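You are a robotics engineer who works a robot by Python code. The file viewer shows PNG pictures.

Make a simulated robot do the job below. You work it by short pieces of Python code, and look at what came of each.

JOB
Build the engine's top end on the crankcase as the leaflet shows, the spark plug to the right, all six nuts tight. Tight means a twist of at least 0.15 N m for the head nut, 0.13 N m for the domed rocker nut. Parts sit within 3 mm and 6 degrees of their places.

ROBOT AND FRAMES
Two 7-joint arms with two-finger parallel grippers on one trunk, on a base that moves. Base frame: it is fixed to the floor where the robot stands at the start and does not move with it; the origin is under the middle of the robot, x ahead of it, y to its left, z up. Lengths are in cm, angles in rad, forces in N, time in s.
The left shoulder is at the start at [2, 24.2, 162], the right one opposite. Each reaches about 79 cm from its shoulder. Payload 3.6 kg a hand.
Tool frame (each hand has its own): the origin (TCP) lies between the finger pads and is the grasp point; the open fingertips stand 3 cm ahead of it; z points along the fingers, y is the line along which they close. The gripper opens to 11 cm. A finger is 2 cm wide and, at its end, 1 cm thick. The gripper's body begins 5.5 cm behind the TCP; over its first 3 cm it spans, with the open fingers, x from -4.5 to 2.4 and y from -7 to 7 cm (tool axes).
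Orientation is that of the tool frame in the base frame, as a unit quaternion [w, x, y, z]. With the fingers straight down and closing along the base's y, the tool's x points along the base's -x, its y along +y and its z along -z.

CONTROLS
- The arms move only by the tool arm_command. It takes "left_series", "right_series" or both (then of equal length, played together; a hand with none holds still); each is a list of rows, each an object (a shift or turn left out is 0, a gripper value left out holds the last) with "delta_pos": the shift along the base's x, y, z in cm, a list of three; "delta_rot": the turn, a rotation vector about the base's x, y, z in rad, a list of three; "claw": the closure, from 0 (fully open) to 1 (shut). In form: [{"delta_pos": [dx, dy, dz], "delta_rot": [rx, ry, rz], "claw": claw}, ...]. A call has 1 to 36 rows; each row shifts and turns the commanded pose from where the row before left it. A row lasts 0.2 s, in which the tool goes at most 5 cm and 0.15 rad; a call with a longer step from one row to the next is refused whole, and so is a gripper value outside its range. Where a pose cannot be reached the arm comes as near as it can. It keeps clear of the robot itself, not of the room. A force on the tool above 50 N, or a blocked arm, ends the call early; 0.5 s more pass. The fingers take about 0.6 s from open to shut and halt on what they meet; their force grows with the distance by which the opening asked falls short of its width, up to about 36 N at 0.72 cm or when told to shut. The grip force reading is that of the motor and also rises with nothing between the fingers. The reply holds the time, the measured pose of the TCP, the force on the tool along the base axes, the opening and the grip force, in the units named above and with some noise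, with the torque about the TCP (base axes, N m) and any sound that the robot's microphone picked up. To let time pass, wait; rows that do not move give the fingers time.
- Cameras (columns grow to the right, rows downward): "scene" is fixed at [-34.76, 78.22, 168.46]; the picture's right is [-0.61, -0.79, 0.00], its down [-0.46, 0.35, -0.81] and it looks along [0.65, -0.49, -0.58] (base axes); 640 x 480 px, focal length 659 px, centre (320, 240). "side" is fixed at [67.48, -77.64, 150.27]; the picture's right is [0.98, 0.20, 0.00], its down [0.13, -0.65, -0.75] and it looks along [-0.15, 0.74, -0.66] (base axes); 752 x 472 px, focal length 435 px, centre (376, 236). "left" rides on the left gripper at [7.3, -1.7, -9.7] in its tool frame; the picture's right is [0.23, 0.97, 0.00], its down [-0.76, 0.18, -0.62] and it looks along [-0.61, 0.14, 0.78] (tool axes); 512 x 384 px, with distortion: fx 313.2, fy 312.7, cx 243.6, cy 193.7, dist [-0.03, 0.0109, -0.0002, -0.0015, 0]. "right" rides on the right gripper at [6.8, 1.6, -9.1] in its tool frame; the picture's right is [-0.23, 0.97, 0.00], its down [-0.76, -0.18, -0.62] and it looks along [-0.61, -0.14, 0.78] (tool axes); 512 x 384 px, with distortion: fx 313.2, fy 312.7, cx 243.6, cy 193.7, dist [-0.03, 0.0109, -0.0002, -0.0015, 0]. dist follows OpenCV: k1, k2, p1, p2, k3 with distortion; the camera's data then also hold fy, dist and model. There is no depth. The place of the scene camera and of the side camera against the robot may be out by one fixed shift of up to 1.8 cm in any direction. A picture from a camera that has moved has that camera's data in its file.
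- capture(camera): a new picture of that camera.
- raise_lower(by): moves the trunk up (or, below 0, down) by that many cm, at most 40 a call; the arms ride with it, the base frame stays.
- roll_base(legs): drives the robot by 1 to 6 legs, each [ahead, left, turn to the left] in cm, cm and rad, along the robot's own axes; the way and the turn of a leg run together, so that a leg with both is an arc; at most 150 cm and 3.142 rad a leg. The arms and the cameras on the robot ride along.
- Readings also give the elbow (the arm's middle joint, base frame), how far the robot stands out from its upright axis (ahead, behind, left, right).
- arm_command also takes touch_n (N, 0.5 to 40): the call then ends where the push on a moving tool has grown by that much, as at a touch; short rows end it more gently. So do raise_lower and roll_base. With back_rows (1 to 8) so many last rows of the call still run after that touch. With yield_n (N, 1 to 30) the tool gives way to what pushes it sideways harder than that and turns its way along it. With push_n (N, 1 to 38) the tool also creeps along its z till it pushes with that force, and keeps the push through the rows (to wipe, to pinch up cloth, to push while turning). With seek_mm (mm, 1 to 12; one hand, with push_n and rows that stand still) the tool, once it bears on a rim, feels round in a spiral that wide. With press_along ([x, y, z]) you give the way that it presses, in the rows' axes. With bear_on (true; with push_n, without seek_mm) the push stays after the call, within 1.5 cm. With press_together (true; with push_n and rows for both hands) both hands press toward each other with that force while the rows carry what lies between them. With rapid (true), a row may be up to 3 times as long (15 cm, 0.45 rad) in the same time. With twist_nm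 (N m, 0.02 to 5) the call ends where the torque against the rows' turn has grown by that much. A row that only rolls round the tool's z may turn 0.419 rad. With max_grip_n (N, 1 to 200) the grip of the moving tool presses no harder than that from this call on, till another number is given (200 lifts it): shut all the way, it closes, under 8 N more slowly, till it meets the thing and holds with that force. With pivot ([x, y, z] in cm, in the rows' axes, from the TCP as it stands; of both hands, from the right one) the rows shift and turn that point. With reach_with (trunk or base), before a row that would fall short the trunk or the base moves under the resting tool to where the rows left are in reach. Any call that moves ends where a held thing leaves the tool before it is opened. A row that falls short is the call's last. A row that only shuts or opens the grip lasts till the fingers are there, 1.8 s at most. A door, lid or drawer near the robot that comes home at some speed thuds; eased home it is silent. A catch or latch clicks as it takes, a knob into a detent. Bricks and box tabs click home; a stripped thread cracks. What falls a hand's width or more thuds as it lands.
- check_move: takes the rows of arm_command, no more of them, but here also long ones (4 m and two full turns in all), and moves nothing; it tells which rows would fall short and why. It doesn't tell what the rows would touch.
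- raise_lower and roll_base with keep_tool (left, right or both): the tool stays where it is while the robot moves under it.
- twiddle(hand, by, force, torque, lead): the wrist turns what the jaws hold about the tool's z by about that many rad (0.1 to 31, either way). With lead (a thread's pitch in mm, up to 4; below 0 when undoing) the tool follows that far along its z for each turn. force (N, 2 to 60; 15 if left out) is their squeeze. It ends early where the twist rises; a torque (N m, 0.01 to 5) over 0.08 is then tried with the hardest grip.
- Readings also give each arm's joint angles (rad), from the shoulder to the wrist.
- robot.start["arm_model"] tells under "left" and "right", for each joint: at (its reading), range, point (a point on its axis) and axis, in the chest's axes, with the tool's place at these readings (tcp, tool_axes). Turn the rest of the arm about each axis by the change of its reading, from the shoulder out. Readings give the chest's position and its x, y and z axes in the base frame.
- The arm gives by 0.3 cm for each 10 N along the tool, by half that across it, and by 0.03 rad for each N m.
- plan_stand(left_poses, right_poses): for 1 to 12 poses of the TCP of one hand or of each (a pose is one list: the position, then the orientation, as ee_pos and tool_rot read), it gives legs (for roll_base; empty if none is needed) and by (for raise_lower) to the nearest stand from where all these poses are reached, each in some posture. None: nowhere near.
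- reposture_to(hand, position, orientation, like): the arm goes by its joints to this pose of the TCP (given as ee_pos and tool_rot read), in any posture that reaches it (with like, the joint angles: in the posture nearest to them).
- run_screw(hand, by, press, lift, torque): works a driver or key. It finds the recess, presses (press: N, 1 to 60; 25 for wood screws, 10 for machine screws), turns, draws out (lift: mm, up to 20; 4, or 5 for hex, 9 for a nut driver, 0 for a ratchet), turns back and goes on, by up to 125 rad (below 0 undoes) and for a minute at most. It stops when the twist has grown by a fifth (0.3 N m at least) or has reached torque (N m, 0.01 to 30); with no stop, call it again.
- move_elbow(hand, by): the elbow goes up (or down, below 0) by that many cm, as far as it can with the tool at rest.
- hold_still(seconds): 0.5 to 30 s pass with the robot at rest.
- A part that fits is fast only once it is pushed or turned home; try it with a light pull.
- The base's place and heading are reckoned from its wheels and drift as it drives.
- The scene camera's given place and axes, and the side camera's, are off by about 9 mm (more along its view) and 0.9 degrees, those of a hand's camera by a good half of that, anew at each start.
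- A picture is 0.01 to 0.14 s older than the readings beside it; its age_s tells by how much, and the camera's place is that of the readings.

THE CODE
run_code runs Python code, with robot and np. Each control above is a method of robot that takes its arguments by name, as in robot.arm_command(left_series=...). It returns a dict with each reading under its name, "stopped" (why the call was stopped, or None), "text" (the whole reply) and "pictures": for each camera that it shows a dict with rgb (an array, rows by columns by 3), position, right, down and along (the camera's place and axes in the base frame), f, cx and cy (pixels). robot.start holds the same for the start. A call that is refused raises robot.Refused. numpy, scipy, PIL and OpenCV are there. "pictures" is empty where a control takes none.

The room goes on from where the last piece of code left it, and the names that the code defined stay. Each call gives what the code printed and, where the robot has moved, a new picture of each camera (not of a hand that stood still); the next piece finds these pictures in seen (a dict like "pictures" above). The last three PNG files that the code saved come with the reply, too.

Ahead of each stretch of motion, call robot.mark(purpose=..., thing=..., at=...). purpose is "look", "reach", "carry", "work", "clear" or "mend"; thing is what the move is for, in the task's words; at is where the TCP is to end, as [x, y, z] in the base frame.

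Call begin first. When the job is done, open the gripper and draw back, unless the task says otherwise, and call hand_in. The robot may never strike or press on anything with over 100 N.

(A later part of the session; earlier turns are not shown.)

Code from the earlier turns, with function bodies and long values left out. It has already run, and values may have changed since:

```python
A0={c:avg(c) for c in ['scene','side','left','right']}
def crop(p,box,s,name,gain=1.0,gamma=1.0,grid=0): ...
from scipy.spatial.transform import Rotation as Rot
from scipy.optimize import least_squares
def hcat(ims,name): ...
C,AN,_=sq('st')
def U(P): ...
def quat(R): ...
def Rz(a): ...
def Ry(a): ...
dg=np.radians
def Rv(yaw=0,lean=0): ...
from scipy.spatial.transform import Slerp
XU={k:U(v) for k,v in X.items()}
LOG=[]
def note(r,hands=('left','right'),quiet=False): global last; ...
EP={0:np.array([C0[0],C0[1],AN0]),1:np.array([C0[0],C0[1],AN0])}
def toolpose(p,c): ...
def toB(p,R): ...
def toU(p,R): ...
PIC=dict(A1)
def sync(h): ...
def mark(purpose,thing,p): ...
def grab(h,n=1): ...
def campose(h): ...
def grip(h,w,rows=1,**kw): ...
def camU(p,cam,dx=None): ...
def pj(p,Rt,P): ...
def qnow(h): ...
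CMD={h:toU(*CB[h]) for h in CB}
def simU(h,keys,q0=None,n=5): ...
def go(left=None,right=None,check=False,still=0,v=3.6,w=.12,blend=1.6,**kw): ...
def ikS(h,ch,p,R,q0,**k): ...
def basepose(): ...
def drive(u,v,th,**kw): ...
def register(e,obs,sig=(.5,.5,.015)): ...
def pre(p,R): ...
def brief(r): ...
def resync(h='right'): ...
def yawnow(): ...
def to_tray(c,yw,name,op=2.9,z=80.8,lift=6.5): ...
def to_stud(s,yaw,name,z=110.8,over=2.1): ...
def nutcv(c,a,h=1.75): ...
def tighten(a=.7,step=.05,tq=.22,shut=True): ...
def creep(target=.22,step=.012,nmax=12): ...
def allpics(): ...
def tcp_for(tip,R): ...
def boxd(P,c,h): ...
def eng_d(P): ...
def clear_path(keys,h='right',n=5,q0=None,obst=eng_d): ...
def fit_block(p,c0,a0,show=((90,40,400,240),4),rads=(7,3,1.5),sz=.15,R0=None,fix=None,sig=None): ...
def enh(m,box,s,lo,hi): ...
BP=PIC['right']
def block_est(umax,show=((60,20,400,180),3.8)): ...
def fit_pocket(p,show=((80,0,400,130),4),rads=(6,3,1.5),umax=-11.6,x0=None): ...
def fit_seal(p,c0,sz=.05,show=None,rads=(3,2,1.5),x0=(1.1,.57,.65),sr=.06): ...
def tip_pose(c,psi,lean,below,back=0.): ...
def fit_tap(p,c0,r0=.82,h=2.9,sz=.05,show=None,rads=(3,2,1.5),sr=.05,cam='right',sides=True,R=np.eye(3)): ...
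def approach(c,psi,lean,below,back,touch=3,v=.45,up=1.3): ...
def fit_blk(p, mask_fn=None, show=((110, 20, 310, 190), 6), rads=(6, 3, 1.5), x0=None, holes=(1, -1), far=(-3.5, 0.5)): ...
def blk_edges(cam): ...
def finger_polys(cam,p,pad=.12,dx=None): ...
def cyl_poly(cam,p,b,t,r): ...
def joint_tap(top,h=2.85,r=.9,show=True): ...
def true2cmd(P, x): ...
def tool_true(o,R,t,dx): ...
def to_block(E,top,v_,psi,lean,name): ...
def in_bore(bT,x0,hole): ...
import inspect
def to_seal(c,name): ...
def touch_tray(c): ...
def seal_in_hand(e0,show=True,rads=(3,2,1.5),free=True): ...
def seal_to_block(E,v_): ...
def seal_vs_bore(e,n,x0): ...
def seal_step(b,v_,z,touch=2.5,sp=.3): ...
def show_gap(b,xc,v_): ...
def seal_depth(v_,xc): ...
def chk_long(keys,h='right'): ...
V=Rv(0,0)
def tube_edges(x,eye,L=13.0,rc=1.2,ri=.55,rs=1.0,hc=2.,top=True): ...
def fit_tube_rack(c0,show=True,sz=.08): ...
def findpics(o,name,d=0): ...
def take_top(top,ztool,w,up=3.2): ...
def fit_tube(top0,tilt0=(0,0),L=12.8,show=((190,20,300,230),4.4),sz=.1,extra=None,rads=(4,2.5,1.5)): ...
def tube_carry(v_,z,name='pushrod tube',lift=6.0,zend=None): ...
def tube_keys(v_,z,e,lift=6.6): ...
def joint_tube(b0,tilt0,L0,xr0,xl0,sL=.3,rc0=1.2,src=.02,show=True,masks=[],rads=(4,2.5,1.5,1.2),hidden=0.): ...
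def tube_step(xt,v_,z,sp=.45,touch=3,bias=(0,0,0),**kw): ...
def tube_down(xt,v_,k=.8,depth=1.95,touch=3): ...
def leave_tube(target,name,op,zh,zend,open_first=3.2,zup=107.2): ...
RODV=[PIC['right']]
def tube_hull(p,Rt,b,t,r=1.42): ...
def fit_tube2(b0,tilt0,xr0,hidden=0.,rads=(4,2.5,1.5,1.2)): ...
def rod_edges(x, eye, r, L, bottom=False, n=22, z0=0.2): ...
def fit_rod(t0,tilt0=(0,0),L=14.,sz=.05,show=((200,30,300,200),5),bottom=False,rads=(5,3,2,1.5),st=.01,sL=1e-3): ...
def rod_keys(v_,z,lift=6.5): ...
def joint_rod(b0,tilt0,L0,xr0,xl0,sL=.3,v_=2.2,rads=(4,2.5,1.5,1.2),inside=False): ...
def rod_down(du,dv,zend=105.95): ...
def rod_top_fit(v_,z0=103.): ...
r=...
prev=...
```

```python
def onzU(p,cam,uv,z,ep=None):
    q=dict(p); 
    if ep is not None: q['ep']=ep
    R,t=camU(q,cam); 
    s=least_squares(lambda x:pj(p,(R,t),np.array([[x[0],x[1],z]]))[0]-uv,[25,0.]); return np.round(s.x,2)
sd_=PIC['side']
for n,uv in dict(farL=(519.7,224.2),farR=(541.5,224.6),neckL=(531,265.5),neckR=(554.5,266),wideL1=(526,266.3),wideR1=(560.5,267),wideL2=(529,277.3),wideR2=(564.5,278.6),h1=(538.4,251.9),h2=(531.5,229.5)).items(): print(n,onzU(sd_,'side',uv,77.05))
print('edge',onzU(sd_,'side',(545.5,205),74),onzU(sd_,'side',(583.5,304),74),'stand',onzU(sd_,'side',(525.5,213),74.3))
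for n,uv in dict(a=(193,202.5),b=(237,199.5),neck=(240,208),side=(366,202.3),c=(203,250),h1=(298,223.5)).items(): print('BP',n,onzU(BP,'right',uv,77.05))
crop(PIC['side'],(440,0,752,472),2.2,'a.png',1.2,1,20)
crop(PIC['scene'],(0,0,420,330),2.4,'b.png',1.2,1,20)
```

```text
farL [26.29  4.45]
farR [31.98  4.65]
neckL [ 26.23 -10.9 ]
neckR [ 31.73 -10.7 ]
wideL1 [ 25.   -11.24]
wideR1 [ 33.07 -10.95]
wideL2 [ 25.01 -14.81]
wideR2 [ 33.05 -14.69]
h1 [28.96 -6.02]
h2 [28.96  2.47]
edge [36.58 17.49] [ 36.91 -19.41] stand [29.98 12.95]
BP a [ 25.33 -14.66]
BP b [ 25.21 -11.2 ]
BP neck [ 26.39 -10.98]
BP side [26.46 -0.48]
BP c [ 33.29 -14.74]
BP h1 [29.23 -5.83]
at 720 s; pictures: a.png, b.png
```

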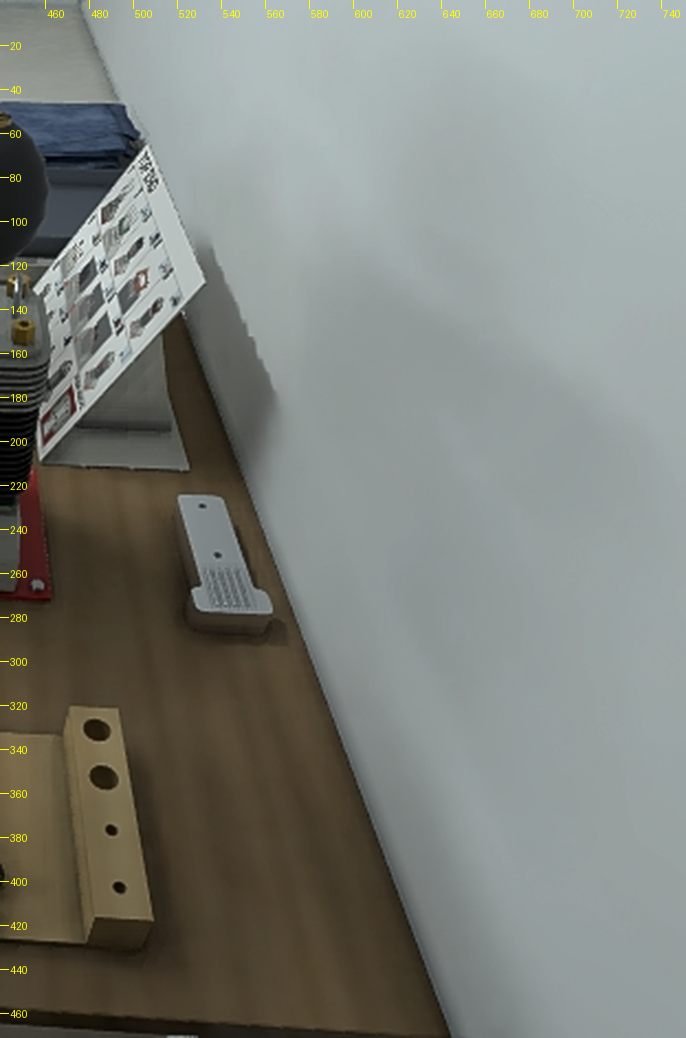

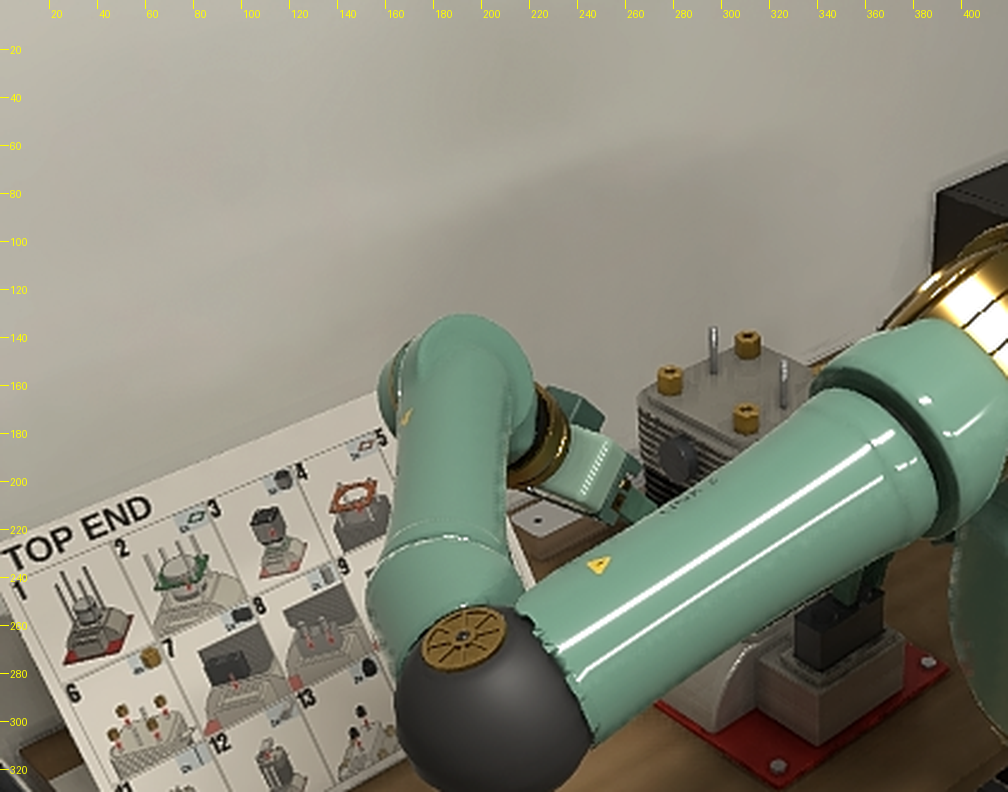

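```python
print('front edge',onzU(sd_,'side',(348,140),74),onzU(sd_,'side',(281,445),74))
def pose7(p,R):
    pb,Rb=toB(p,R); return [float(x) for x in pb]+[float(x) for x in quat(Rb)]
for lam in (0,15,30):
    Rp=Rv(dg(90),dg(lam)); Re=Rv(0,dg(lam))
    r=robot.plan_stand(right_poses=[pose7([29,-3.8,77.3],Rp),pose7([29,-3.8,84],Rp),pose7([-2,0,106],Re),pose7([-2,0,112],Re)]); print(lam,r['text'])
def chest_at(u,v,th,zs):
    bow=.0775+(128.3-zs)*.0046; return np.array([u,v,zs])+Rz(th)@[36*np.sin(bow),0,0],Rz(th)@Ry(bow)
def arm_room(P):
    up=P[1]+(P[3]-P[1])*np.linspace(0,1,10)[:,None]; fa=P[3]+(P[5]-P[3])*np.linspace(0,1,10)[:,None]
    return min(eng_d(up).min()-5.5,eng_d(fa).min()-4.6)
res=[]
for (u_,v_) in ((-41.9,-2.9),(-40,-8),(-38,-12),(-40,-14)):
  for th in (25,35,45):
    for zs in (128,120,112):
      for lam in (0,20):
        ch=chest_at(u_,v_,dg(th),zs); q,e,P=ikS('right',ch,[29,-3.8,77.3],Rv(dg(90),dg(lam)),[1.2,.6,-1.2,.8,1.6,-1.5,0.],wq=.05)
        if e<.1 and q[3]>.45: print((u_,v_),th,zs,lam,'e %.2f'%e,np.round(q,2),'sh',np.round(P[1]),'el',np.round(P[3]),'room %.1f'%arm_room(P))
```

```text
front edge [-24.95  51.84] [-24.03 -54.78]
0 legs: [[0.0, 0.0, 0.524]]
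by: -20.0
15 legs: [[0.0, 0.0, 0.524]]
by: -20.0
30 legs: [[0.0, -7.5, 0.0], [0.0, 0.0, 0.524]]
by: -20.0
(-41.9, -2.9) 25 112 0 e 0.00 [ 1.34  0.39 -1.18  0.62  1.69 -1.71 -0.42] sh [-25. -22. 112.] el [  4. -18. 102.] room 1.2
(-41.9, -2.9) 25 112 20 e 0.00 [ 1.22  0.55 -1.01  0.79  1.82 -1.52 -0.6 ] sh [-25. -22. 112.] el [  4. -24. 100.] room 5.8
(-41.9, -2.9) 35 120 0 e 0.00 [ 1.14  0.56 -1.16  0.58  1.66 -1.48 -0.54] sh [-23. -19. 120.] el [  5. -17. 106.] room 3.1
(-41.9, -2.9) 35 120 20 e 0.00 [ 1.    0.69 -0.95  0.71  1.83 -1.31 -0.79] sh [-23. -19. 120.] el [  4. -22. 105.] room 5.6
(-41.9, -2.9) 35 112 0 e 0.00 [ 1.23  0.78 -1.17  1.02  1.78 -1.71 -0.24] sh [-22. -18. 112.] el [  7. -22. 101.] room 4.1
(-41.9, -2.9) 35 112 20 e 0.00 [ 1.07  0.9  -0.98  1.1   1.89 -1.44 -0.51] sh [-22. -18. 112.] el [  6. -27. 100.] room 7.0
(-41.9, -2.9) 45 120 0 e 0.00 [ 0.98  0.92 -1.15  0.95  1.74 -1.43 -0.39] sh [-21. -16. 120.] el [  8. -20. 107.] room 6.2
(-41.9, -2.9) 45 120 20 e 0.00 [ 0.78  1.01 -0.92  0.99  1.93 -1.18 -0.73] sh [-21. -16. 120.] el [  6. -24. 106.] room 8.0
(-41.9, -2.9) 45 112 0 e 0.00 [ 1.11  1.11 -1.16  1.25  1.85 -1.61 -0.2 ] sh [-20. -15. 112.] el [  9. -24. 103.] room 4.6
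(-41.9, -2.9) 45 112 20 e 0.00 [ 0.92  1.23 -1.03  1.29  2.02 -1.24 -0.54] sh [-20. -15. 112.] el [  8. -28. 104.] room 6.9
(-40, -8) 25 112 0 e 0.00 [ 1.35  0.3  -1.2   0.61  1.68 -1.71 -0.33] sh [-23. -27. 112.] el [  6. -20. 102.] room 3.7
(-40, -8) 25 112 20 e 0.00 [ 1.23  0.49 -1.05  0.85  1.78 -1.49 -0.49] sh [-23. -27. 112.] el [  6. -27.  99.] room 9.1
(-40, -8) 35 120 0 e 0.00 [ 1.16  0.47 -1.19  0.6   1.64 -1.49 -0.43] sh [-21. -24. 120.] el [  7. -19. 106.] room 5.2
(-40, -8) 35 120 20 e 0.00 [ 1.01  0.64 -1.01  0.79  1.77 -1.28 -0.65] sh [-21. -24. 120.] el [  6. -25. 104.] room 8.8
(-40, -8) 35 112 0 e 0.00 [ 1.25  0.69 -1.2   1.03  1.76 -1.73 -0.13] sh [-20. -24. 112.] el [  9. -25. 101.] room 7.0
(-40, -8) 35 112 20 e 0.00 [ 1.1   0.83 -1.03  1.16  1.83 -1.42 -0.38] sh [-20. -24. 112.] el [  8. -30. 100.] room 10.2
(-40, -8) 45 128 20 e 0.00 [ 0.83  0.65 -0.9   0.49  1.84 -1.09 -0.97] sh [-20. -22. 128.] el [  6. -20. 110.] room 7.8
(-40, -8) 45 120 0 e 0.00 [ 1.02  0.84 -1.18  0.98  1.7  -1.46 -0.27] sh [-19. -21. 120.] el [ 10. -23. 107.] room 8.3
(-40, -8) 45 120 20 e 0.00 [ 0.83  0.96 -0.99  1.07  1.84 -1.15 -0.58] sh [-19. -21. 120.] el [  9. -28. 106.] room 10.9
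(-40, -8) 45 112 0 e 0.00 [ 1.15  1.02 -1.18  1.27  1.82 -1.65 -0.07] sh [-18. -20. 112.] el [ 12. -26. 102.] room 7.1
(-40, -8) 45 112 20 e 0.00 [ 0.89  1.14 -0.93  1.35  1.88 -1.3  -0.36] sh [-18. -20. 112.] el [ 10. -31. 102.] room 9.4
(-38, -12) 25 112 0 e 0.00 [ 1.35  0.22 -1.21  0.62  1.67 -1.72 -0.25] sh [-21. -31. 112.] el [  7. -22. 102.] room 6.0
(-38, -12) 25 112 20 e 0.00 [ 1.23  0.43 -1.09  0.9   1.74 -1.47 -0.39] sh [-21. -31. 112.] el [  8. -29.  99.] room 11.8
(-38, -12) 35 120 0 e 0.00 [ 1.17  0.41 -1.21  0.62  1.62 -1.51 -0.34] sh [-19. -28. 120.] el [  8. -21. 106.] room 7.3
(-38, -12) 35 120 20 e 0.00 [ 1.02  0.59 -1.05  0.86  1.71 -1.25 -0.53] sh [-19. -28. 120.] el [  8. -28. 104.] room 11.7
(-38, -12) 35 112 0 e 0.00 [ 1.27  0.61 -1.22  1.04  1.76 -1.74 -0.04] sh [-18. -28. 112.] el [ 11. -26. 101.] room 9.3
(-38, -12) 35 112 20 e 0.00 [ 1.12  0.77 -1.06  1.2   1.77 -1.41 -0.27] sh [-18. -28. 112.] el [ 10. -32.  99.] room 12.7
(-38, -12) 45 128 20 e 0.00 [ 0.83  0.63 -0.96  0.62  1.77 -1.05 -0.81] sh [-18. -26. 128.] el [  8. -24. 110.] room 10.4
(-38, -12) 45 120 0 e 0.00 [ 1.05  0.78 -1.2   1.    1.67 -1.49 -0.16] sh [-17. -25. 120.] el [ 12. -25. 106.] room 10.4
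(-38, -12) 45 120 20 e 0.00 [ 0.87  0.91 -1.03  1.13  1.76 -1.14 -0.44] sh [-17. -25. 120.] el [ 11. -30. 105.] room 13.3
(-38, -12) 45 112 0 e 0.00 [ 1.18  0.94 -1.21  1.3   1.8  -1.68  0.04] sh [-16. -24. 112.] el [ 14. -28. 102.] room 9.4
(-38, -12) 45 112 20 e 0.00 [ 0.99  1.09 -1.06  1.41  1.83 -1.26 -0.24] sh [-16. -24. 112.] el [ 13. -33. 102.] room 11.7
(-40, -14) 25 112 20 e 0.00 [ 1.3   0.28 -1.06  0.59  1.74 -1.45 -0.54] sh [-23. -33. 112.] el [  5. -26. 100.] room 9.1
(-40, -14) 35 120 20 e 0.00 [ 1.11  0.44 -1.03  0.55  1.73 -1.26 -0.69] sh [-21. -30. 120.] el [  6. -25. 105.] room 8.7
(-40, -14) 35 112 0 e 0.00 [ 1.31  0.48 -1.2   0.8   1.72 -1.73 -0.16] sh [-20. -30. 112.] el [  9. -24. 101.] room 7.9
(-40, -14) 35 112 20 e 0.00 [ 1.17  0.66 -1.05  1.02  1.77 -1.44 -0.34] sh [-20. -30. 112.] el [  9. -30.  99.] room 12.5
(-40, -14) 45 120 0 e 0.00 [ 1.1   0.65 -1.18  0.77  1.67 -1.49 -0.28] sh [-19. -27. 120.] el [  9. -23. 106.] room 8.5
(-40, -14) 45 120 20 e 0.00 [ 0.93  0.81 -1.    0.95  1.77 -1.2  -0.52] sh [-19. -27. 120.] el [  9. -29. 105.] room 12.3
(-40, -14) 45 112 0 e 0.00 [ 1.21  0.84 -1.19  1.13  1.79 -1.7  -0.03] sh [-18. -26. 112.] el [ 12. -27. 102.] room 9.2
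(-40, -14) 45 112 20 e 0.00 [ 1.03  0.99 -1.03  1.26  1.83 -1.33 -0.28] sh [-18. -26. 112.] el [ 11. -32. 101.] room 12.3
at 720 s; pictures: scene, side
```

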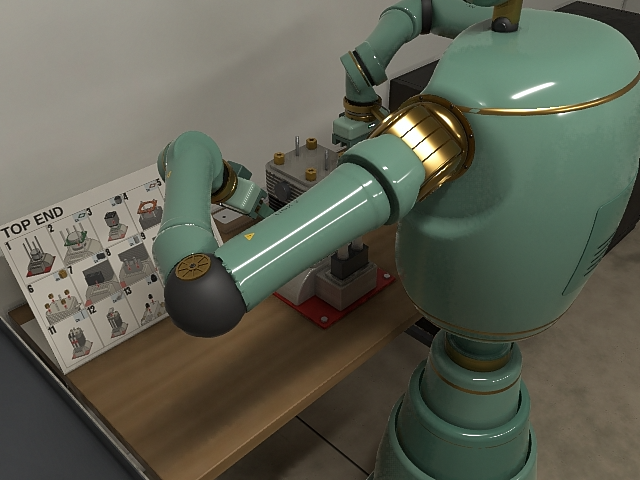

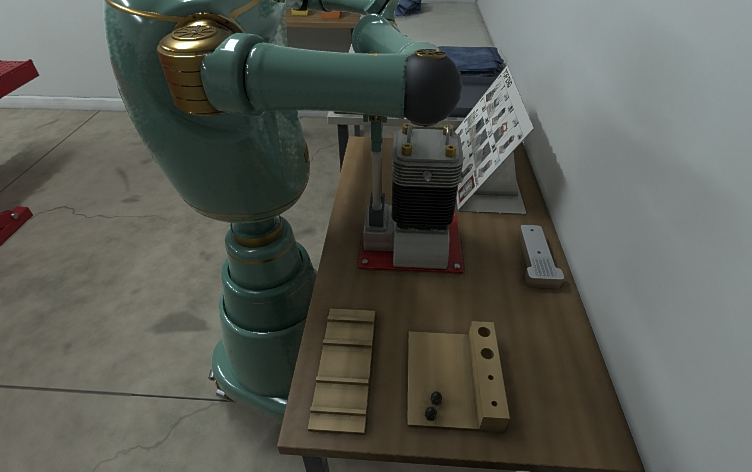

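```python
BODY=np.array([[x,y,z] for x in (-2.4,2.4) for y in (-7,-3.5,0,3.5,7) for z in (-5.5,-9.5)]+[[-4.5,y,z] for y in (-2,2) for z in (-6.3,-10.3)])
def simS(h,ch,keys,start,q0,n=5):
    q=np.array(q0); p0,R0=start
    for k in keys:
        p1,R1=np.array(k[0],float),k[1]; sl=Slerp([0,1],Rot.from_matrix([R0,R1])); m=[99]*2; mu=-99; em=0
        for s in np.linspace(0,1,n+1)[1:]:
            p,R=p0+(p1-p0)*s,sl(s).as_matrix(); q,e,P=ikS(h,ch,p,R,q,wq=.05); m=np.minimum(m,[arm_room(P),eng_d(p+BODY@R.T).min()]); mu=max(mu,(p+BODY@R.T)[:,0].max(),P[5][0]+5.5); em=max(em,e)
        print(np.round(p1,1),'e %.2f'%em,np.round(q,2),'el',np.round(P[3]),'room arm/body',np.round(m,1),'max u %.1f'%mu); p0,R0=p1,R1
    return q
LAM=dg(12); mid=([12,-22,106],Rv(dg(45),dg(6)))
q=simU('right',[([-11,-2.2,109],V),([-8,-12,110],V),mid])
qL=qnow('left'); print(qL)
ST=(-41.,-9.,dg(45),119.)
for s in np.linspace(0,1,7)[1:]:
    a=np.array([-41.9,-2.9,dg(8),128.2]); b=np.array(ST); c=a+(b-a)*s; ch=chest_at(*c)
    q,e,P=ikS('right',ch,*mid,q,wq=.05); qL,eL,PL=ikS('left',ch,*CMD['left'],qL,wq=.05); print('%.2f %.2f'%(e,eL),np.round(q,2),np.round(P[3]),'%.1f'%arm_room(P),np.round(qL,2),np.round(PL[3]))
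Rp=Rv(dg(90),LAM); Re=Rv(0,LAM)
keys=[([24,-14,95],Rv(dg(80),LAM)),([28.5,-5,85],Rp),([29,-4,77.3],Rp),([27.5,-5,86],Rp),([22,-12,103],Rv(dg(80),LAM)),([12,-8,113],Rv(dg(40),LAM)),([-2,0,112],Re),([-2,0,106],Re),([-2,0,112],Re),([0,-20,110],Rv(dg(60))),([2.6,-45,90],Rv(dg(130))),([2.6,-45,78.5],Rv(dg(130))),([2.6,-42,95],Rv(dg(150))),([0,-20,112],Rv(dg(190))),([4.2,0,112],Rv(dg(220))),([4.2,0,108.5],Rv(dg(220))),([4.2,0,108.5],Rv(dg(120))),([4.2,0,108.5],Rv(dg(20))),([-4.2,0,108.5],Rv(dg(20))),([-4.2,0,108.5],Rv(dg(120))),([-4.2,0,108.5],Rv(dg(220)))]
q=simS('right',ch,keys,(np.array(mid[0],float),mid[1]),q)
```

```text
[-11.   -2.2 109. ] e 0.00 [ 1.73  0.35 -1.64  2.17  2.18 -1.8   2.52] el [ -3. -30. 130.] wr [-11.  -2. 128.]
[ -8. -12. 110.] e 0.00 [ 1.74  0.72 -1.61  2.31  2.22 -1.86  2.32] el [ -6. -41. 130.] wr [ -8. -12. 129.]
[ 12. -22. 106.] e 0.00 [ 1.41  0.85 -1.33  1.67  2.01 -1.87  0.74] el [ -9. -45. 123.] wr [ 11. -23. 125.]
[ 0.689  1.304 -0.716  2.215  2.203 -1.309 -0.443]
0.00 0.00 [ 1.42  1.03 -1.32  1.81  2.04 -1.87  0.82] [ -7. -46. 123.] 22.7 [ 0.86  1.12 -0.79  2.11  2.26 -1.5  -0.37] [-37.  50. 117.]
0.00 0.00 [ 1.44  1.2  -1.31  1.93  2.09 -1.88  0.89] [ -6. -47. 123.] 22.7 [ 1.01  0.96 -0.86  2.02  2.32 -1.64 -0.33] [-38.  48. 115.]
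0.00 0.00 [ 1.47  1.37 -1.29  2.04  2.14 -1.89  0.95] [ -4. -48. 122.] 22.7 [ 1.13  0.82 -0.92  1.91  2.38 -1.74 -0.32] [-38.  46. 113.]
0.00 0.00 [ 1.49  1.55 -1.27  2.13  2.2  -1.9   0.98] [ -4. -48. 122.] 22.7 [ 1.24  0.67 -0.97  1.79  2.43 -1.83 -0.32] [-39.  44. 112.]
0.00 0.00 [ 1.51  1.73 -1.25  2.21  2.26 -1.92  1.  ] [ -3. -49. 122.] 22.5 [ 1.33  0.52 -1.01  1.65  2.49 -1.9  -0.34] [-39.  42. 112.]
0.00 0.00 [ 1.53  1.91 -1.22  2.27  2.33 -1.94  1.  ] [ -3. -48. 121.] 19.8 [ 1.41  0.37 -1.05  1.5   2.55 -1.98 -0.37] [-39.  40. 112.]
[ 24. -14.  95.] e 0.00 [ 1.46  1.52 -1.49  1.74  2.04 -1.46  0.01] el [  6. -40. 118.] room arm/body [18.1  9.6] max u 31.1
[28.5 -5.  85. ] e 0.00 [ 1.32  1.1  -1.52  1.26  1.99 -1.27 -0.32] el [ 10. -29. 113.] room arm/body [13.8 11.6] max u 35.5
[29.  -4.  77.3] e 0.00 [ 1.18  0.94 -1.52  1.01  1.98 -1.12 -0.49] el [ 10. -25. 109.] room arm/body [11. 14.] max u 36.0
[27.5 -5.  86. ] e 0.00 [ 1.33  1.14 -1.52  1.34  1.97 -1.29 -0.27] el [ 10. -30. 113.] room arm/body [12.  12.9] max u 35.7
[ 22. -12. 103.] e 0.00 [ 1.62  1.51 -1.4   1.83  2.19 -1.76  0.25] el [  6. -40. 119.] room arm/body [14.5  9.7] max u 33.4
[ 12.  -8. 113.] e 0.00 [ 1.92  1.4  -1.35  2.17  2.49 -2.22  1.66] el [  7. -38. 121.] room arm/body [19.7  9.7] max u 27.0
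[ -2.   0. 112.] e 0.00 [ 2.24  0.9  -1.69  2.37  2.57 -2.07  2.92] el [ 10. -24. 130.] room arm/body [18.9  9.8] max u 13.9
[ -2.   0. 106.] e 0.13 [ 2.14  0.89 -1.81  2.43  2.31 -1.92  2.9 ] el [ 11. -24. 128.] room arm/body [13.   3.9] max u 1.1
[ -2.   0. 112.] e 0.00 [ 2.31  0.89 -1.77  2.37  2.54 -2.    2.87] el [  9. -25. 131.] room arm/body [14.1  5.1] max u 1.1
[  0. -20. 110.] e 4.27 [ 1.02  1.98 -0.57  2.43  2.78 -2.01  1.  ] el [ -4. -47. 128.] room arm/body [19.1  9.5] max u 9.8
[  2.6 -45.   90. ] e 3.85 [ 1.28  2.46 -1.9   2.16  1.81 -1.06 -1.55] el [-19. -52. 127.] room arm/body [19.8 14.2] max u 11.1
[  2.6 -45.   78.5] e 0.00 [ 1.54  2.26 -2.33  1.95  1.5  -0.84 -1.48] el [-14. -53. 120.] room arm/body [19.8 26.9] max u 9.5
[  2.6 -42.   95. ] e 0.00 [ 0.74  2.49 -1.64  2.28  2.   -0.7  -2.02] el [-14. -46. 137.] room arm/body [19.8 22.6] max u 9.3
[  0. -20. 112.] e 3.29 [ 0.79  2.24 -0.41  2.43  2.78 -1.73 -1.56] el [ -8. -46. 135.] room arm/body [19.8 13.8] max u 10.3
[  4.2   0.  112. ] e 1.55 [-0.27  2.41  0.53  2.13  2.64 -1.4  -1.84] el [  3. -27. 140.] room arm/body [19.3 10.4] max u 10.5
[  4.2   0.  108.5] e 0.00 [-0.35  2.4   0.51  2.17  2.51 -1.3  -1.83] el [  4. -27. 139.] room arm/body [15.8  6.9] max u 10.5
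[  4.2   0.  108.5] e 0.00 [-0.29  2.49  0.42  2.17  2.56 -1.2  -0.18] el [  2. -26. 141.] room arm/body [15.8  6.9] max u 11.5
[  4.2   0.  108.5] e 0.00 [-0.29  2.49  0.42  2.17  2.56 -1.2   1.56] el [  2. -26. 141.] room arm/body [15.8  6.9] max u 11.5
[ -4.2   0.  108.5] e 0.00 [-0.33  2.49  0.66  2.38  2.51 -1.2   1.9 ] el [  2. -25. 141.] room arm/body [15.8  6.9] max u 8.0
[ -4.2   0.  108.5] e 0.00 [-0.65  2.28  1.03  2.38  2.47 -1.56  0.47] el [  8. -26. 134.] room arm/body [15.8  6.9] max u 3.1
[ -4.2   0.  108.5] e 0.00 [-0.97  2.2   1.39  2.38  2.5  -1.84 -1.07] el [ 10. -25. 128.] room arm/body [15.8  6.9] max u 2.1
at 720 s; pictures: none, as the robot has not moved
```

```python
for ST,lam in (((-39.5,-7.,dg(55),128.2),0),((-39.5,-7.,dg(55),128.2),12),((-39.5,-8.,dg(58),128.2),12)):
    LAM=dg(lam); mid=([12,-18,108],Rv(dg(50),LAM/2)); print('---',ST,lam)
    q=simU('right',[([-11,-2.2,109.5],V),([-5,-11,112],Rv(dg(15))),mid])
    for s in np.linspace(0,1,7)[1:]:
        a=np.array([-41.9,-2.9,dg(8),128.2]); b=np.array(ST); c=a+(b-a)*s; ch=chest_at(*c)
        q,e,P=ikS('right',ch,*mid,q,wq=.05)
    print('%.2f'%e,np.round(q,2),np.round(P[1]),np.round(P[3]),'%.1f'%arm_room(P))
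    Rp=Rv(dg(90),LAM)
    keys=[([24,-10,95],Rv(dg(85),LAM)),([28.5,-4.5,85],Rp),([29,-4,77.3],Rp),([27.5,-5,86],Rp),([22,-8,103],Rp),([16,-6,112],Rv(dg(60),LAM))]
    q=simS('right',ch,keys,(np.array(mid[0],float),mid[1]),q)
```

```text
--- (-39.5, -7.0, np.float64(0.9599310885968813), 128.2) 0
[-11.   -2.2 109.5] e 0.00 [ 1.75  0.35 -1.63  2.17  2.2  -1.81  2.52] el [ -3. -30. 131.] wr [-11.  -2. 128.]
[ -5. -11. 112.] e 0.00 [ 1.72  0.68 -1.53  2.19  2.31 -1.96  2.02] el [ -6. -40. 130.] wr [ -5. -11. 131.]
[ 12. -18. 108.] e 0.00 [ 1.45  0.69 -1.3   1.57  2.14 -2.12  0.84] el [ -6. -40. 123.] wr [ 12. -18. 127.]
0.00 [ 1.39  2.09 -1.45  2.33  2.1  -1.68  0.85] [-17. -17. 128.] [ -1. -44. 132.] 21.6
[ 24. -10.  95.] e 0.00 [ 1.34  1.55 -1.72  1.71  1.87 -1.33  0.02] el [ 10. -32. 127.] room arm/body [15.9  7.3] max u 31.2
[28.5 -4.5 85. ] e 0.00 [ 1.17  1.17 -1.74  1.19  1.92 -1.1  -0.3 ] el [ 13. -22. 121.] room arm/body [13.4 10.6] max u 35.5
[29.  -4.  77.3] e 0.00 [ 1.    0.95 -1.7   0.82  2.02 -0.97 -0.53] el [ 12. -17. 115.] room arm/body [ 9.1 14. ] max u 36.0
[27.5 -5.  86. ] e 0.00 [ 1.19  1.22 -1.74  1.29  1.89 -1.11 -0.24] el [ 13. -24. 122.] room arm/body [10.3 12.9] max u 35.7
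[ 22.  -8. 103.] e 0.00 [ 1.45  1.61 -1.57  1.87  2.01 -1.65  0.15] el [ 10. -34. 128.] room arm/body [14.2  8.8] max u 33.4
[ 16.  -6. 112.] e 0.00 [ 1.55  1.63 -1.38  2.1   2.3  -2.03  1.07] el [  9. -34. 129.] room arm/body [19.8  9.9] max u 28.0
--- (-39.5, -7.0, np.float64(0.9599310885968813), 128.2) 12
[-11.   -2.2 109.5] e 0.00 [ 1.75  0.35 -1.63  2.17  2.2  -1.81  2.52] el [ -3. -30. 131.] wr [-11.  -2. 128.]
[ -5. -11. 112.] e 0.00 [ 1.72  0.68 -1.53  2.19  2.31 -1.96  2.02] el [ -6. -40. 130.] wr [ -5. -11. 131.]
[ 12. -18. 108.] e 0.00 [ 1.41  0.75 -1.25  1.65  2.05 -1.99  0.78] el [ -7. -42. 123.] wr [ 11. -20. 127.]
0.00 [ 1.35  2.17 -1.45  2.38  1.99 -1.5   0.75] [-17. -17. 128.] [ -3. -44. 133.] 22.0
[ 24. -10.  95.] e 0.00 [ 1.37  1.65 -1.79  1.74  1.89 -1.04 -0.2 ] el [  9. -35. 127.] room arm/body [16.6  7.6] max u 31.1
[28.5 -4.5 85. ] e 0.00 [ 1.19  1.25 -1.83  1.23  2.08 -0.83 -0.56] el [ 13. -24. 122.] room arm/body [14.5 10.7] max u 35.5
[29.  -4.  77.3] e 0.00 [ 0.97  1.02 -1.74  0.87  2.28 -0.75 -0.84] el [ 12. -20. 116.] room arm/body [10.8 14. ] max u 36.0
[27.5 -5.  86. ] e 0.00 [ 1.2   1.3  -1.82  1.32  2.02 -0.84 -0.5 ] el [ 13. -26. 123.] room arm/body [11.9 12.9] max u 35.7
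[ 22.  -8. 103.] e 0.00 [ 1.43  1.72 -1.59  1.89  2.   -1.36 -0.08] el [  8. -36. 128.] room arm/body [15.1  9. ] max u 33.4
[ 16.  -6. 112.] e 0.00 [ 1.47  1.77 -1.32  2.22  2.08 -1.69  0.89] el [  7. -37. 129.] room arm/body [19.9  9.9] max u 27.9
--- (-39.5, -8.0, np.float64(1.0122909661567112), 128.2) 12
[-11.   -2.2 109.5] e 0.00 [ 1.75  0.35 -1.63  2.17  2.2  -1.81  2.52] el [ -3. -30. 131.] wr [-11.  -2. 128.]
[ -5. -11. 112.] e 0.00 [ 1.72  0.68 -1.53  2.19  2.31 -1.96  2.02] el [ -6. -40. 130.] wr [ -5. -11. 131.]
[ 12. -18. 108.] e 0.00 [ 1.41  0.75 -1.25  1.65  2.05 -1.99  0.78] el [ -7. -42. 123.] wr [ 11. -20. 127.]
0.00 [ 1.36  2.23 -1.48  2.4   1.99 -1.49  0.75] [-17. -17. 128.] [ -3. -44. 133.] 22.0
[ 24. -10.  95.] e 0.00 [ 1.44  1.71 -1.87  1.76  1.88 -1.03 -0.19] el [  9. -35. 128.] room arm/body [16.6  7.6] max u 31.1
[28.5 -4.5 85. ] e 0.00 [ 1.24  1.3  -1.93  1.26  2.11 -0.77 -0.58] el [ 14. -24. 123.] room arm/body [14.7 10.7] max u 35.5
[29.  -4.  77.3] e 0.00 [ 0.99  1.07 -1.83  0.91  2.35 -0.69 -0.86] el [ 13. -19. 117.] room arm/body [11.3 14. ] max u 36.0
[27.5 -5.  86. ] e 0.00 [ 1.25  1.35 -1.91  1.35  2.04 -0.79 -0.5 ] el [ 13. -26. 124.] room arm/body [12.3 12.9] max u 35.7
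[ 22.  -8. 103.] e 0.00 [ 1.46  1.78 -1.63  1.92  2.   -1.35 -0.07] el [  8. -36. 129.] room arm/body [15.2  9. ] max u 33.4
[ 16.  -6. 112.] e 0.00 [ 1.46  1.83 -1.32  2.24  2.08 -1.67  0.89] el [  7. -37. 130.] room arm/body [19.9  9.9] max u 27.9
at 720 s; pictures: none, as the robot has not moved
```

```python
B0=basepose().copy(); print(B0,U([B0[0],B0[1],0]),np.degrees(B0[2]-AN))
p0,R0=CMD['right']; mid=([16,-14,107],Rv(dg(65)))
keys=[([p0[0],p0[1],107.6],R0,None,1.5),([p0[0],p0[1]-.5,110],R0,None,2.2),([-5,-10,112],Rv(dg(15)),4.5),([8,-14,110],Rv(dg(48)),7.4),mid]
clear_path(keys); r=go(right=keys,check=True)
if 'every row' in r['text']:
    mark('reach','rocker box',[29,-3.8,77.3]); r=go(right=keys,v=3.4); brief(r)
    if not r['stopped']:
        r=drive(-39.5,-6.5,dg(52),keep_tool='right'); print(r['text'][:300]); brief(r); grab('right',12); grab('side',8); print(campose('right'))
```

```text
[19.68 -1.12  0.27] [-41.903  -2.896   0.   ] 7.910662468569798
[-10.9  -2.1 107.6] e 0.00 [ 1.7   0.34 -1.66  2.17  2.13 -1.8   2.52] el [ -3. -30. 129.] room fore/wrist/body/cam [14.9 14.   5.8 14.3]
[-10.9  -2.6 110. ] e 0.00 [ 1.76  0.36 -1.63  2.18  2.21 -1.81  2.51] el [ -3. -30. 131.] room fore/wrist/body/cam [16.6 15.7  7.5 15.3]
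[ -5. -10. 112.] e 0.00 [ 1.72  0.65 -1.54  2.17  2.3  -1.96  2.04] el [ -5. -39. 130.] room fore/wrist/body/cam [18.8 17.9  9.3 16.1]
[  8. -14. 110.] e 0.00 [ 1.51  0.66 -1.34  1.72  2.23 -2.14  1.08] el [ -6. -39. 125.] room fore/wrist/body/cam [21.3 20.4 10.4 16. ]
[ 16. -14. 107.] e 0.00 [ 1.41  0.48 -1.22  1.3   2.05 -2.16  0.51] el [ -4. -34. 122.] room fore/wrist/body/cam [20.3 19.7  9.6 17.1]
14 rows: every row is in reach
t 722.9 stopped: None
  right U [ 15.693 -13.878 106.75 ] F [0.1, -0.9, 0.2] M [0.01, 0.0, 0.0] w 7.4 g 0.1 q [1.41, 0.483, -1.225, 1.3, 2.061, -2.162, 0.511]
  > right joints allow a turn about the tool's z of: [3.142, -3.84]
  > stops so far: 1, the hardest at 63 N
   right cam-pose [ 15.721 -14.096 106.837] minus cmd [-0.279 -0.096 -0.163] [-0.001  0.006  0.003]
t 722.9 stop None U [ 15.69 -13.88 106.75] F [0.1, -0.9, 0.2] M [0.01, 0.0, 0.0] w 7.4 g 0.1 q [1.41, 0.483, -1.225, 1.3, 2.061, -2.162, 0.511] []
leg [ 0.298 -4.437] 0.7695041049465661
t 729.5 stopped: None
  left U [-35.471  35.007 107.3  ] F [0.6, -0.7, 0.2] M [0.01, -0.01, -0.03] w 6.09 g 0.1 q [0.686, 1.302, -0.717, 2.213, 2.199, -1.307, -0.447]
  right U [ 15.783 -14.112 106.84 ] F [-0.1, -0.3, 0.5] M [-0.03, 0.0, 0.01] w 7.4 g 0.1 q [1.126, 1.827, -1.213, 2.157, 2.089, -1.642, 0.609]
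  > stops so far: 1, the hardest at 63 N
[-39.612  -6.609   0.   ] 51.455454898512365
time: 729.5
left_ee_pos: [21.07, 37.3, 107.3]
left_tool_rot: [0.335, 0.221, 0.912, -0.083]
left_force: [0.6, -0.7, 0.2]
left_moment: [0.01, -0.01, -0.03]
left_gripper_width: 6.09
left_grasp_force: 0.1
left_joint angles: [0.686, 1.302, -0.717, 2.213, 2.199, -1.307, -0.447]
left_elbow: [-17.23, 33.82,
t 729.5 stop None U [ 15.78 -14.11 106.84] F [-0.1, -0.3, 0.5] M [-0.03, 0.0, 0.01] w 7.4 g 0.1 q [1.126, 1.827, -1.213, 2.157, 2.089, -1.642, 0.609] []
(array([ 15.84 , -14.366, 106.893]), array([[-0.42 , -0.907,  0.001],
       [-0.907,  0.42 ,  0.005],
       [-0.005,  0.001, -1.   ]]))
at 730 s; pictures: scene, right, left, side
```

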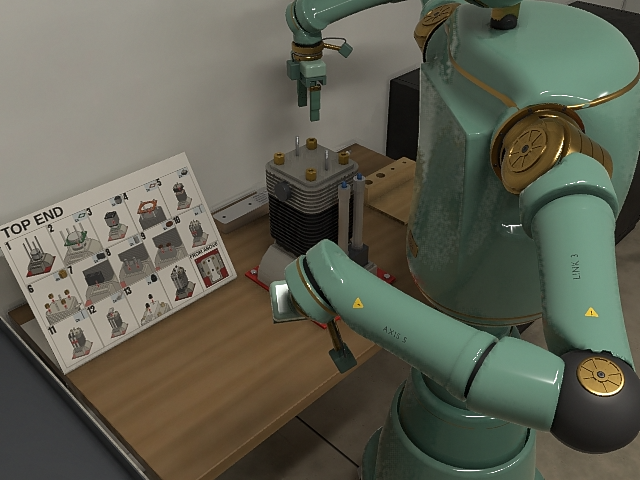

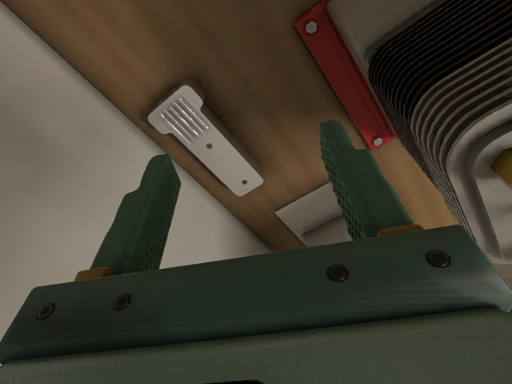

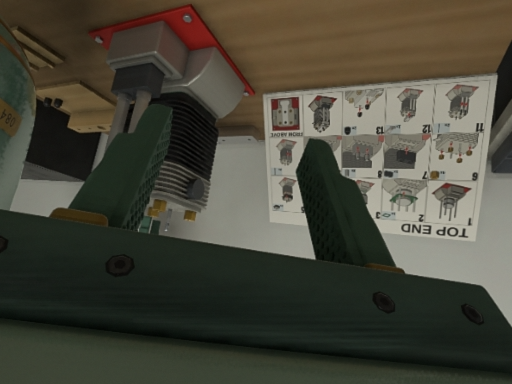

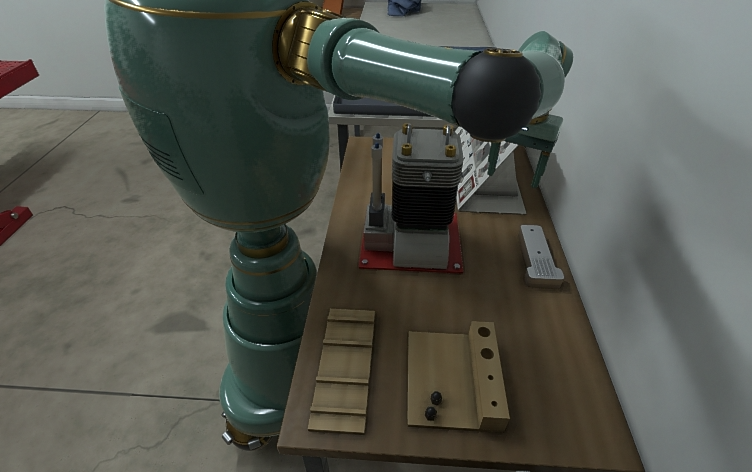

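```python
print({k:np.round(v,2) for k,v in XU.items()})
grab('left',12); grab('right',12)
Rt=camU(PIC['right'],'right'); Rl=camU(PIC['left'],'left')
for k,v in XU.items():
    a=pj(PIC['right'],Rt,np.array([v]))[0]; b=pj(PIC['left'],Rl,np.array([v]))[0]
    if 0<a[0]<512 and 0<a[1]<250: print('R',k,a)
    if 0<b[0]<512 and 0<b[1]<250: print('L',k,b)
hcat([crop(PIC['right'],(140,10,400,210),4,None,1.3,.9,10),crop(PIC['left'],(80,0,270,110),4,None,1.5,.9,10)],'a.png')
```

```text
{'bFL': array([ 8.91, 10.  , 75.21]), 'bNL': array([-13.55,   9.9 ,  75.21]), 'bNR': array([-13.55, -10.03,  75.22]), 'bkL': array([16.54, -8.75, 78.92]), 'bkR': array([ 17.46, -13.04,  78.92]), 'cFL': array([-6.01, 49.76, 87.23]), 'cFR': array([-6.17, 40.59, 87.23]), 'cNL': array([-15.18,  49.96,  87.24]), 'cNR': array([-15.36,  40.75,  87.23]), 'd1': array([  2.66, -45.19,  77.12]), 'd2': array([  1.58, -48.21,  77.13]), 'gFL': array([-11.41, -26.34,  76.12]), 'gFR': array([-10.86, -35.51,  76.12]), 'gNL': array([-20.59, -26.84,  76.13]), 'gNR': array([-20.05, -36.08,  76.12]), 'hFL': array([-1.03, 31.56, 80.18]), 'hFR': array([ 0.09, 22.44, 80.18]), 'hNL': array([-10.15,  30.43,  80.19]), 'hNR': array([-9.02, 21.32, 80.18]), 'hbF': array([-0.8 , 27.04, 80.21]), 'hbN': array([-9.14, 26.  , 80.25]), 'hsF': array([-0.82, 26.9 , 84.54]), 'hsN': array([-9.22, 25.94, 84.45]), 'n1': array([  4.81, -33.3 ,  76.74]), 'n2': array([  0.21, -35.18,  76.73]), 'n3': array([  0.22, -38.41,  76.73]), 'n4': array([  2.16, -42.23,  76.73]), 'oFL': array([-10.36, -41.14,  76.11]), 'oFR': array([-10.33, -50.37,  76.12]), 'oNL': array([-19.55, -41.12,  76.12]), 'oNR': array([-19.49, -50.36,  76.12]), 'pkFL': array([-8.72,  4.89, 81.64]), 'pkFR': array([-8.67, -4.88, 81.64]), 'pkNL': array([-13.71,   4.86,  81.62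]), 'pkNR': array([-13.7 ,  -4.89,  81.63]), 'rk1': array([29.  , -6.01, 77.05]), 'rk2': array([28.96,  2.43, 77.06]), 'rod1': array([ 12.28, -42.49,  94.37]), 'rod2': array([ 12.31, -47.49,  94.39]), 'sbNL': array([-4.58,  4.64, 82.99]), 'sbNR': array([-4.58, -4.6 , 83.  ]), 'se1': array([  6.77, -42.17,  75.5 ]), 'se2': array([  6.5 , -48.56,  75.52]), 'stFL': array([  4.6 ,   4.6 , 103.96]), 'stFR': array([  4.6 ,  -4.6 , 103.97]), 'stNL': array([ -4.6 ,   4.6 , 103.96]), 'stNR': array([ -4.6 ,  -4.6 , 103.96]), 'tp1': array([  7.97, -34.72,  77.74]), 'tp2': array([  7.72, -37.58,  77.69]), 'trNL': array([ -2.47, -30.01,  74.8 ]), 'trNR': array([ -2.35, -50.08,  74.79]), 'tu1': array([ 12.28, -32.45,  92.95]), 'bFR': array([ 8.96, -9.98, 75.2 ]), 'tu2': array([ 12.25, -37.52,  92.98])}
R bFL [376.662 140.302]
L bFL [243.74   94.912]
L bNL [185.22   20.478]
L bNR [97.13  41.315]
R bkL [267.469  81.464]
L bkL [189.39  128.768]
R bkR [240.094  57.371]
L bkR [178.294 130.861]
L cFL [483.385  92.47 ]
L cFR [397.091  97.583]
L cNR [400.972  50.901]
L d1 [ 55.127 107.068]
L d2 [ 44.726 105.992]
L gFL [51.289 64.318]
L gFR [28.366 71.175]
L gNL [ 4.17  35.412]
R hFL [494.72 215.1 ]
L hFL [335.704  78.901]
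R hFR [474.804 183.318]
L hFR [283.188  87.959]
L hNL [317.065  41.462]
L hNR [258.191  55.85 ]
R hbF [487.596 199.169]
L hbF [308.006  82.638]
L hbN [287.738  51.277]
R hsF [505.322 217.41 ]
L hsF [304.354 106.204]
L hsN [283.656  76.734]
L n1 [ 90.969 106.391]
L n2 [71.268 98.186]
L n3 [63.252 99.29 ]
L n4 [ 60.649 104.075]
L oFL [16.436 75.361]
L pkFL [170.261  77.566]
L pkFR [128.723  83.62 ]
L pkNL [151.064  59.683]
L pkNR [107.708  67.59 ]
R rk1 [207.699 143.369]
L rk1 [221.674 140.627]
R rk2 [242.966 179.9  ]
L rk2 [247.413 139.895]
L rod1 [ 75.329 176.519]
L rod2 [ 64.288 176.164]
R sbNL [496.321  75.51 ]
L sbNL [181.361  97.009]
L sbNR [143.23  101.061]
L se1 [ 76.615 108.112]
L se2 [ 61.45  109.291]
L stFL [187.827 217.828]
L stFR [151.502 214.21 ]
L stNL [157.425 208.062]
L stNR [118.235 204.558]
L tp1 [ 95.976 115.585]
L tp2 [ 88.284 115.616]
L trNL [77.594 83.68 ]
L trNR [29.253 91.777]
L tu1 [100.669 172.53 ]
R bFR [310.829  25.512]
L bFR [171.075 102.008]
L tu2 [ 88.094 172.251]
at 730 s; pictures: a.png
```

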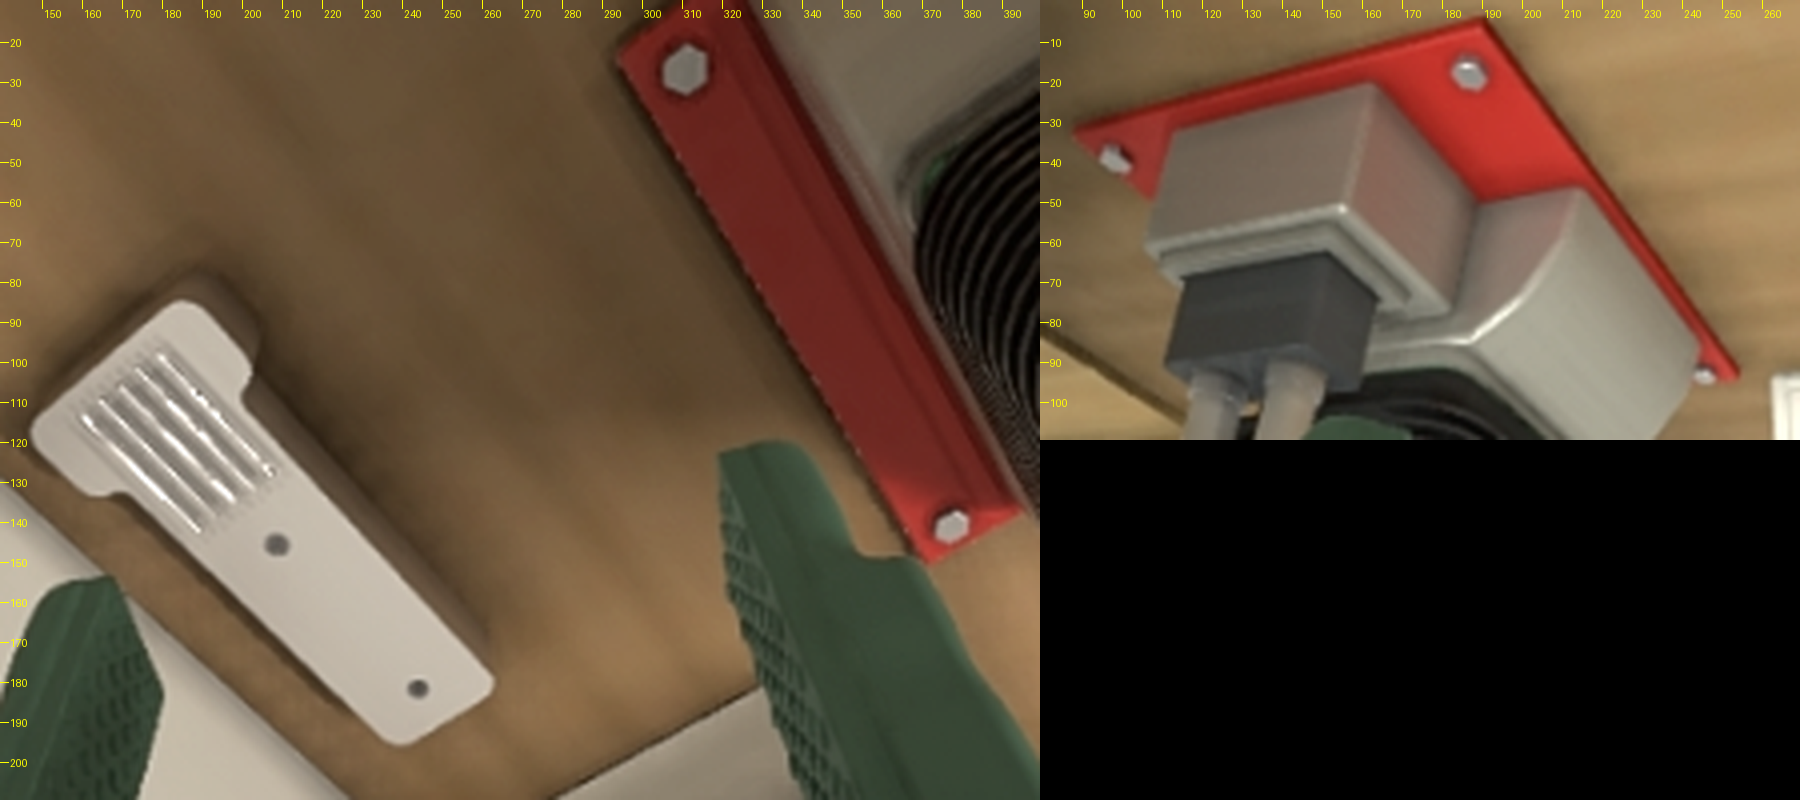

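```python
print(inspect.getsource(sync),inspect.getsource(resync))
oldB={h:toB(*CMD[h]) for h in ('right',)}
register(5,[('right',PIC['right'],[(XU['rk1'],(208.75,145.75)),(XU['rk2'],(244.,181.6)),(XU['bFR'],(310.75,27.2)),(XU['bFL'],(377.4,141.1))]),('left',PIC['left'],[(XU['bNL'],(186.75,18.8)),(XU['bNR'],(98.25,39.7)),(XU['bFL'],(245.5,93.9))])])
CMD['right']=toU(*oldB['right']); print(CMD['right'][0],campose('right')[0],U(last['right_ee_pos']))
Rp=Rv(dg(90)); keys=[([23,-10,96],Rv(dg(83))),([27.5,-5,86],Rp),([28.4,-4.2,82.5],Rp,None,1.6)]
clear_path(keys); r=go(right=keys,check=True)
if 'every row' in r['text']:
    mark('reach','rocker box',[29,-3.8,77.3]); r=go(right=keys,still=2,v=3.); brief(r); grab('right',16); grab('side',8); grab('scene',8)
    crop(PIC['right'],(90,0,400,260),4,'a.png',1.3,.9,10)
```

```text
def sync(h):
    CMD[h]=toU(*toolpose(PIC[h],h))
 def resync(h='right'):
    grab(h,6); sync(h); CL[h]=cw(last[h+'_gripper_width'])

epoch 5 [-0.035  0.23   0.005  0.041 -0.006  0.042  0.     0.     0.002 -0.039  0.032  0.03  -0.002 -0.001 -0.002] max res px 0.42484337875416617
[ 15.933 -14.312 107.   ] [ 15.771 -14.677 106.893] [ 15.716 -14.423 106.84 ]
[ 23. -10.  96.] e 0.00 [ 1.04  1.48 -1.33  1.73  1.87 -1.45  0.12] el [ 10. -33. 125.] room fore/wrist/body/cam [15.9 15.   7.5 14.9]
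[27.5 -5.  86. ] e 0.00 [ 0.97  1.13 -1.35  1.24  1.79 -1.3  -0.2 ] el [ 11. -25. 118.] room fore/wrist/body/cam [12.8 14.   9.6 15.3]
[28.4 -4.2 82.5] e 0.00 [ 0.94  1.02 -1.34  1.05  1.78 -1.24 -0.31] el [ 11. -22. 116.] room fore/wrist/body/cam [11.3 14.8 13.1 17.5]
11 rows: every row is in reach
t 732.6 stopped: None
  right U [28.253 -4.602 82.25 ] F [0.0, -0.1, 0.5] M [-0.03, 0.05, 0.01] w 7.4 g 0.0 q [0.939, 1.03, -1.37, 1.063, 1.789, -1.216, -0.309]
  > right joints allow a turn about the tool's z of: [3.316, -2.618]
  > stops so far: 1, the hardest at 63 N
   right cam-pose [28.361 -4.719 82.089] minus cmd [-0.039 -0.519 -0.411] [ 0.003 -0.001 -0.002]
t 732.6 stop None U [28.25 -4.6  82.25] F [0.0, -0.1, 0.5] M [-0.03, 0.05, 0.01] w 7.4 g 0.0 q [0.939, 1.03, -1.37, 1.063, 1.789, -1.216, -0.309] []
at 733 s; pictures: scene, right, side, a.png
```

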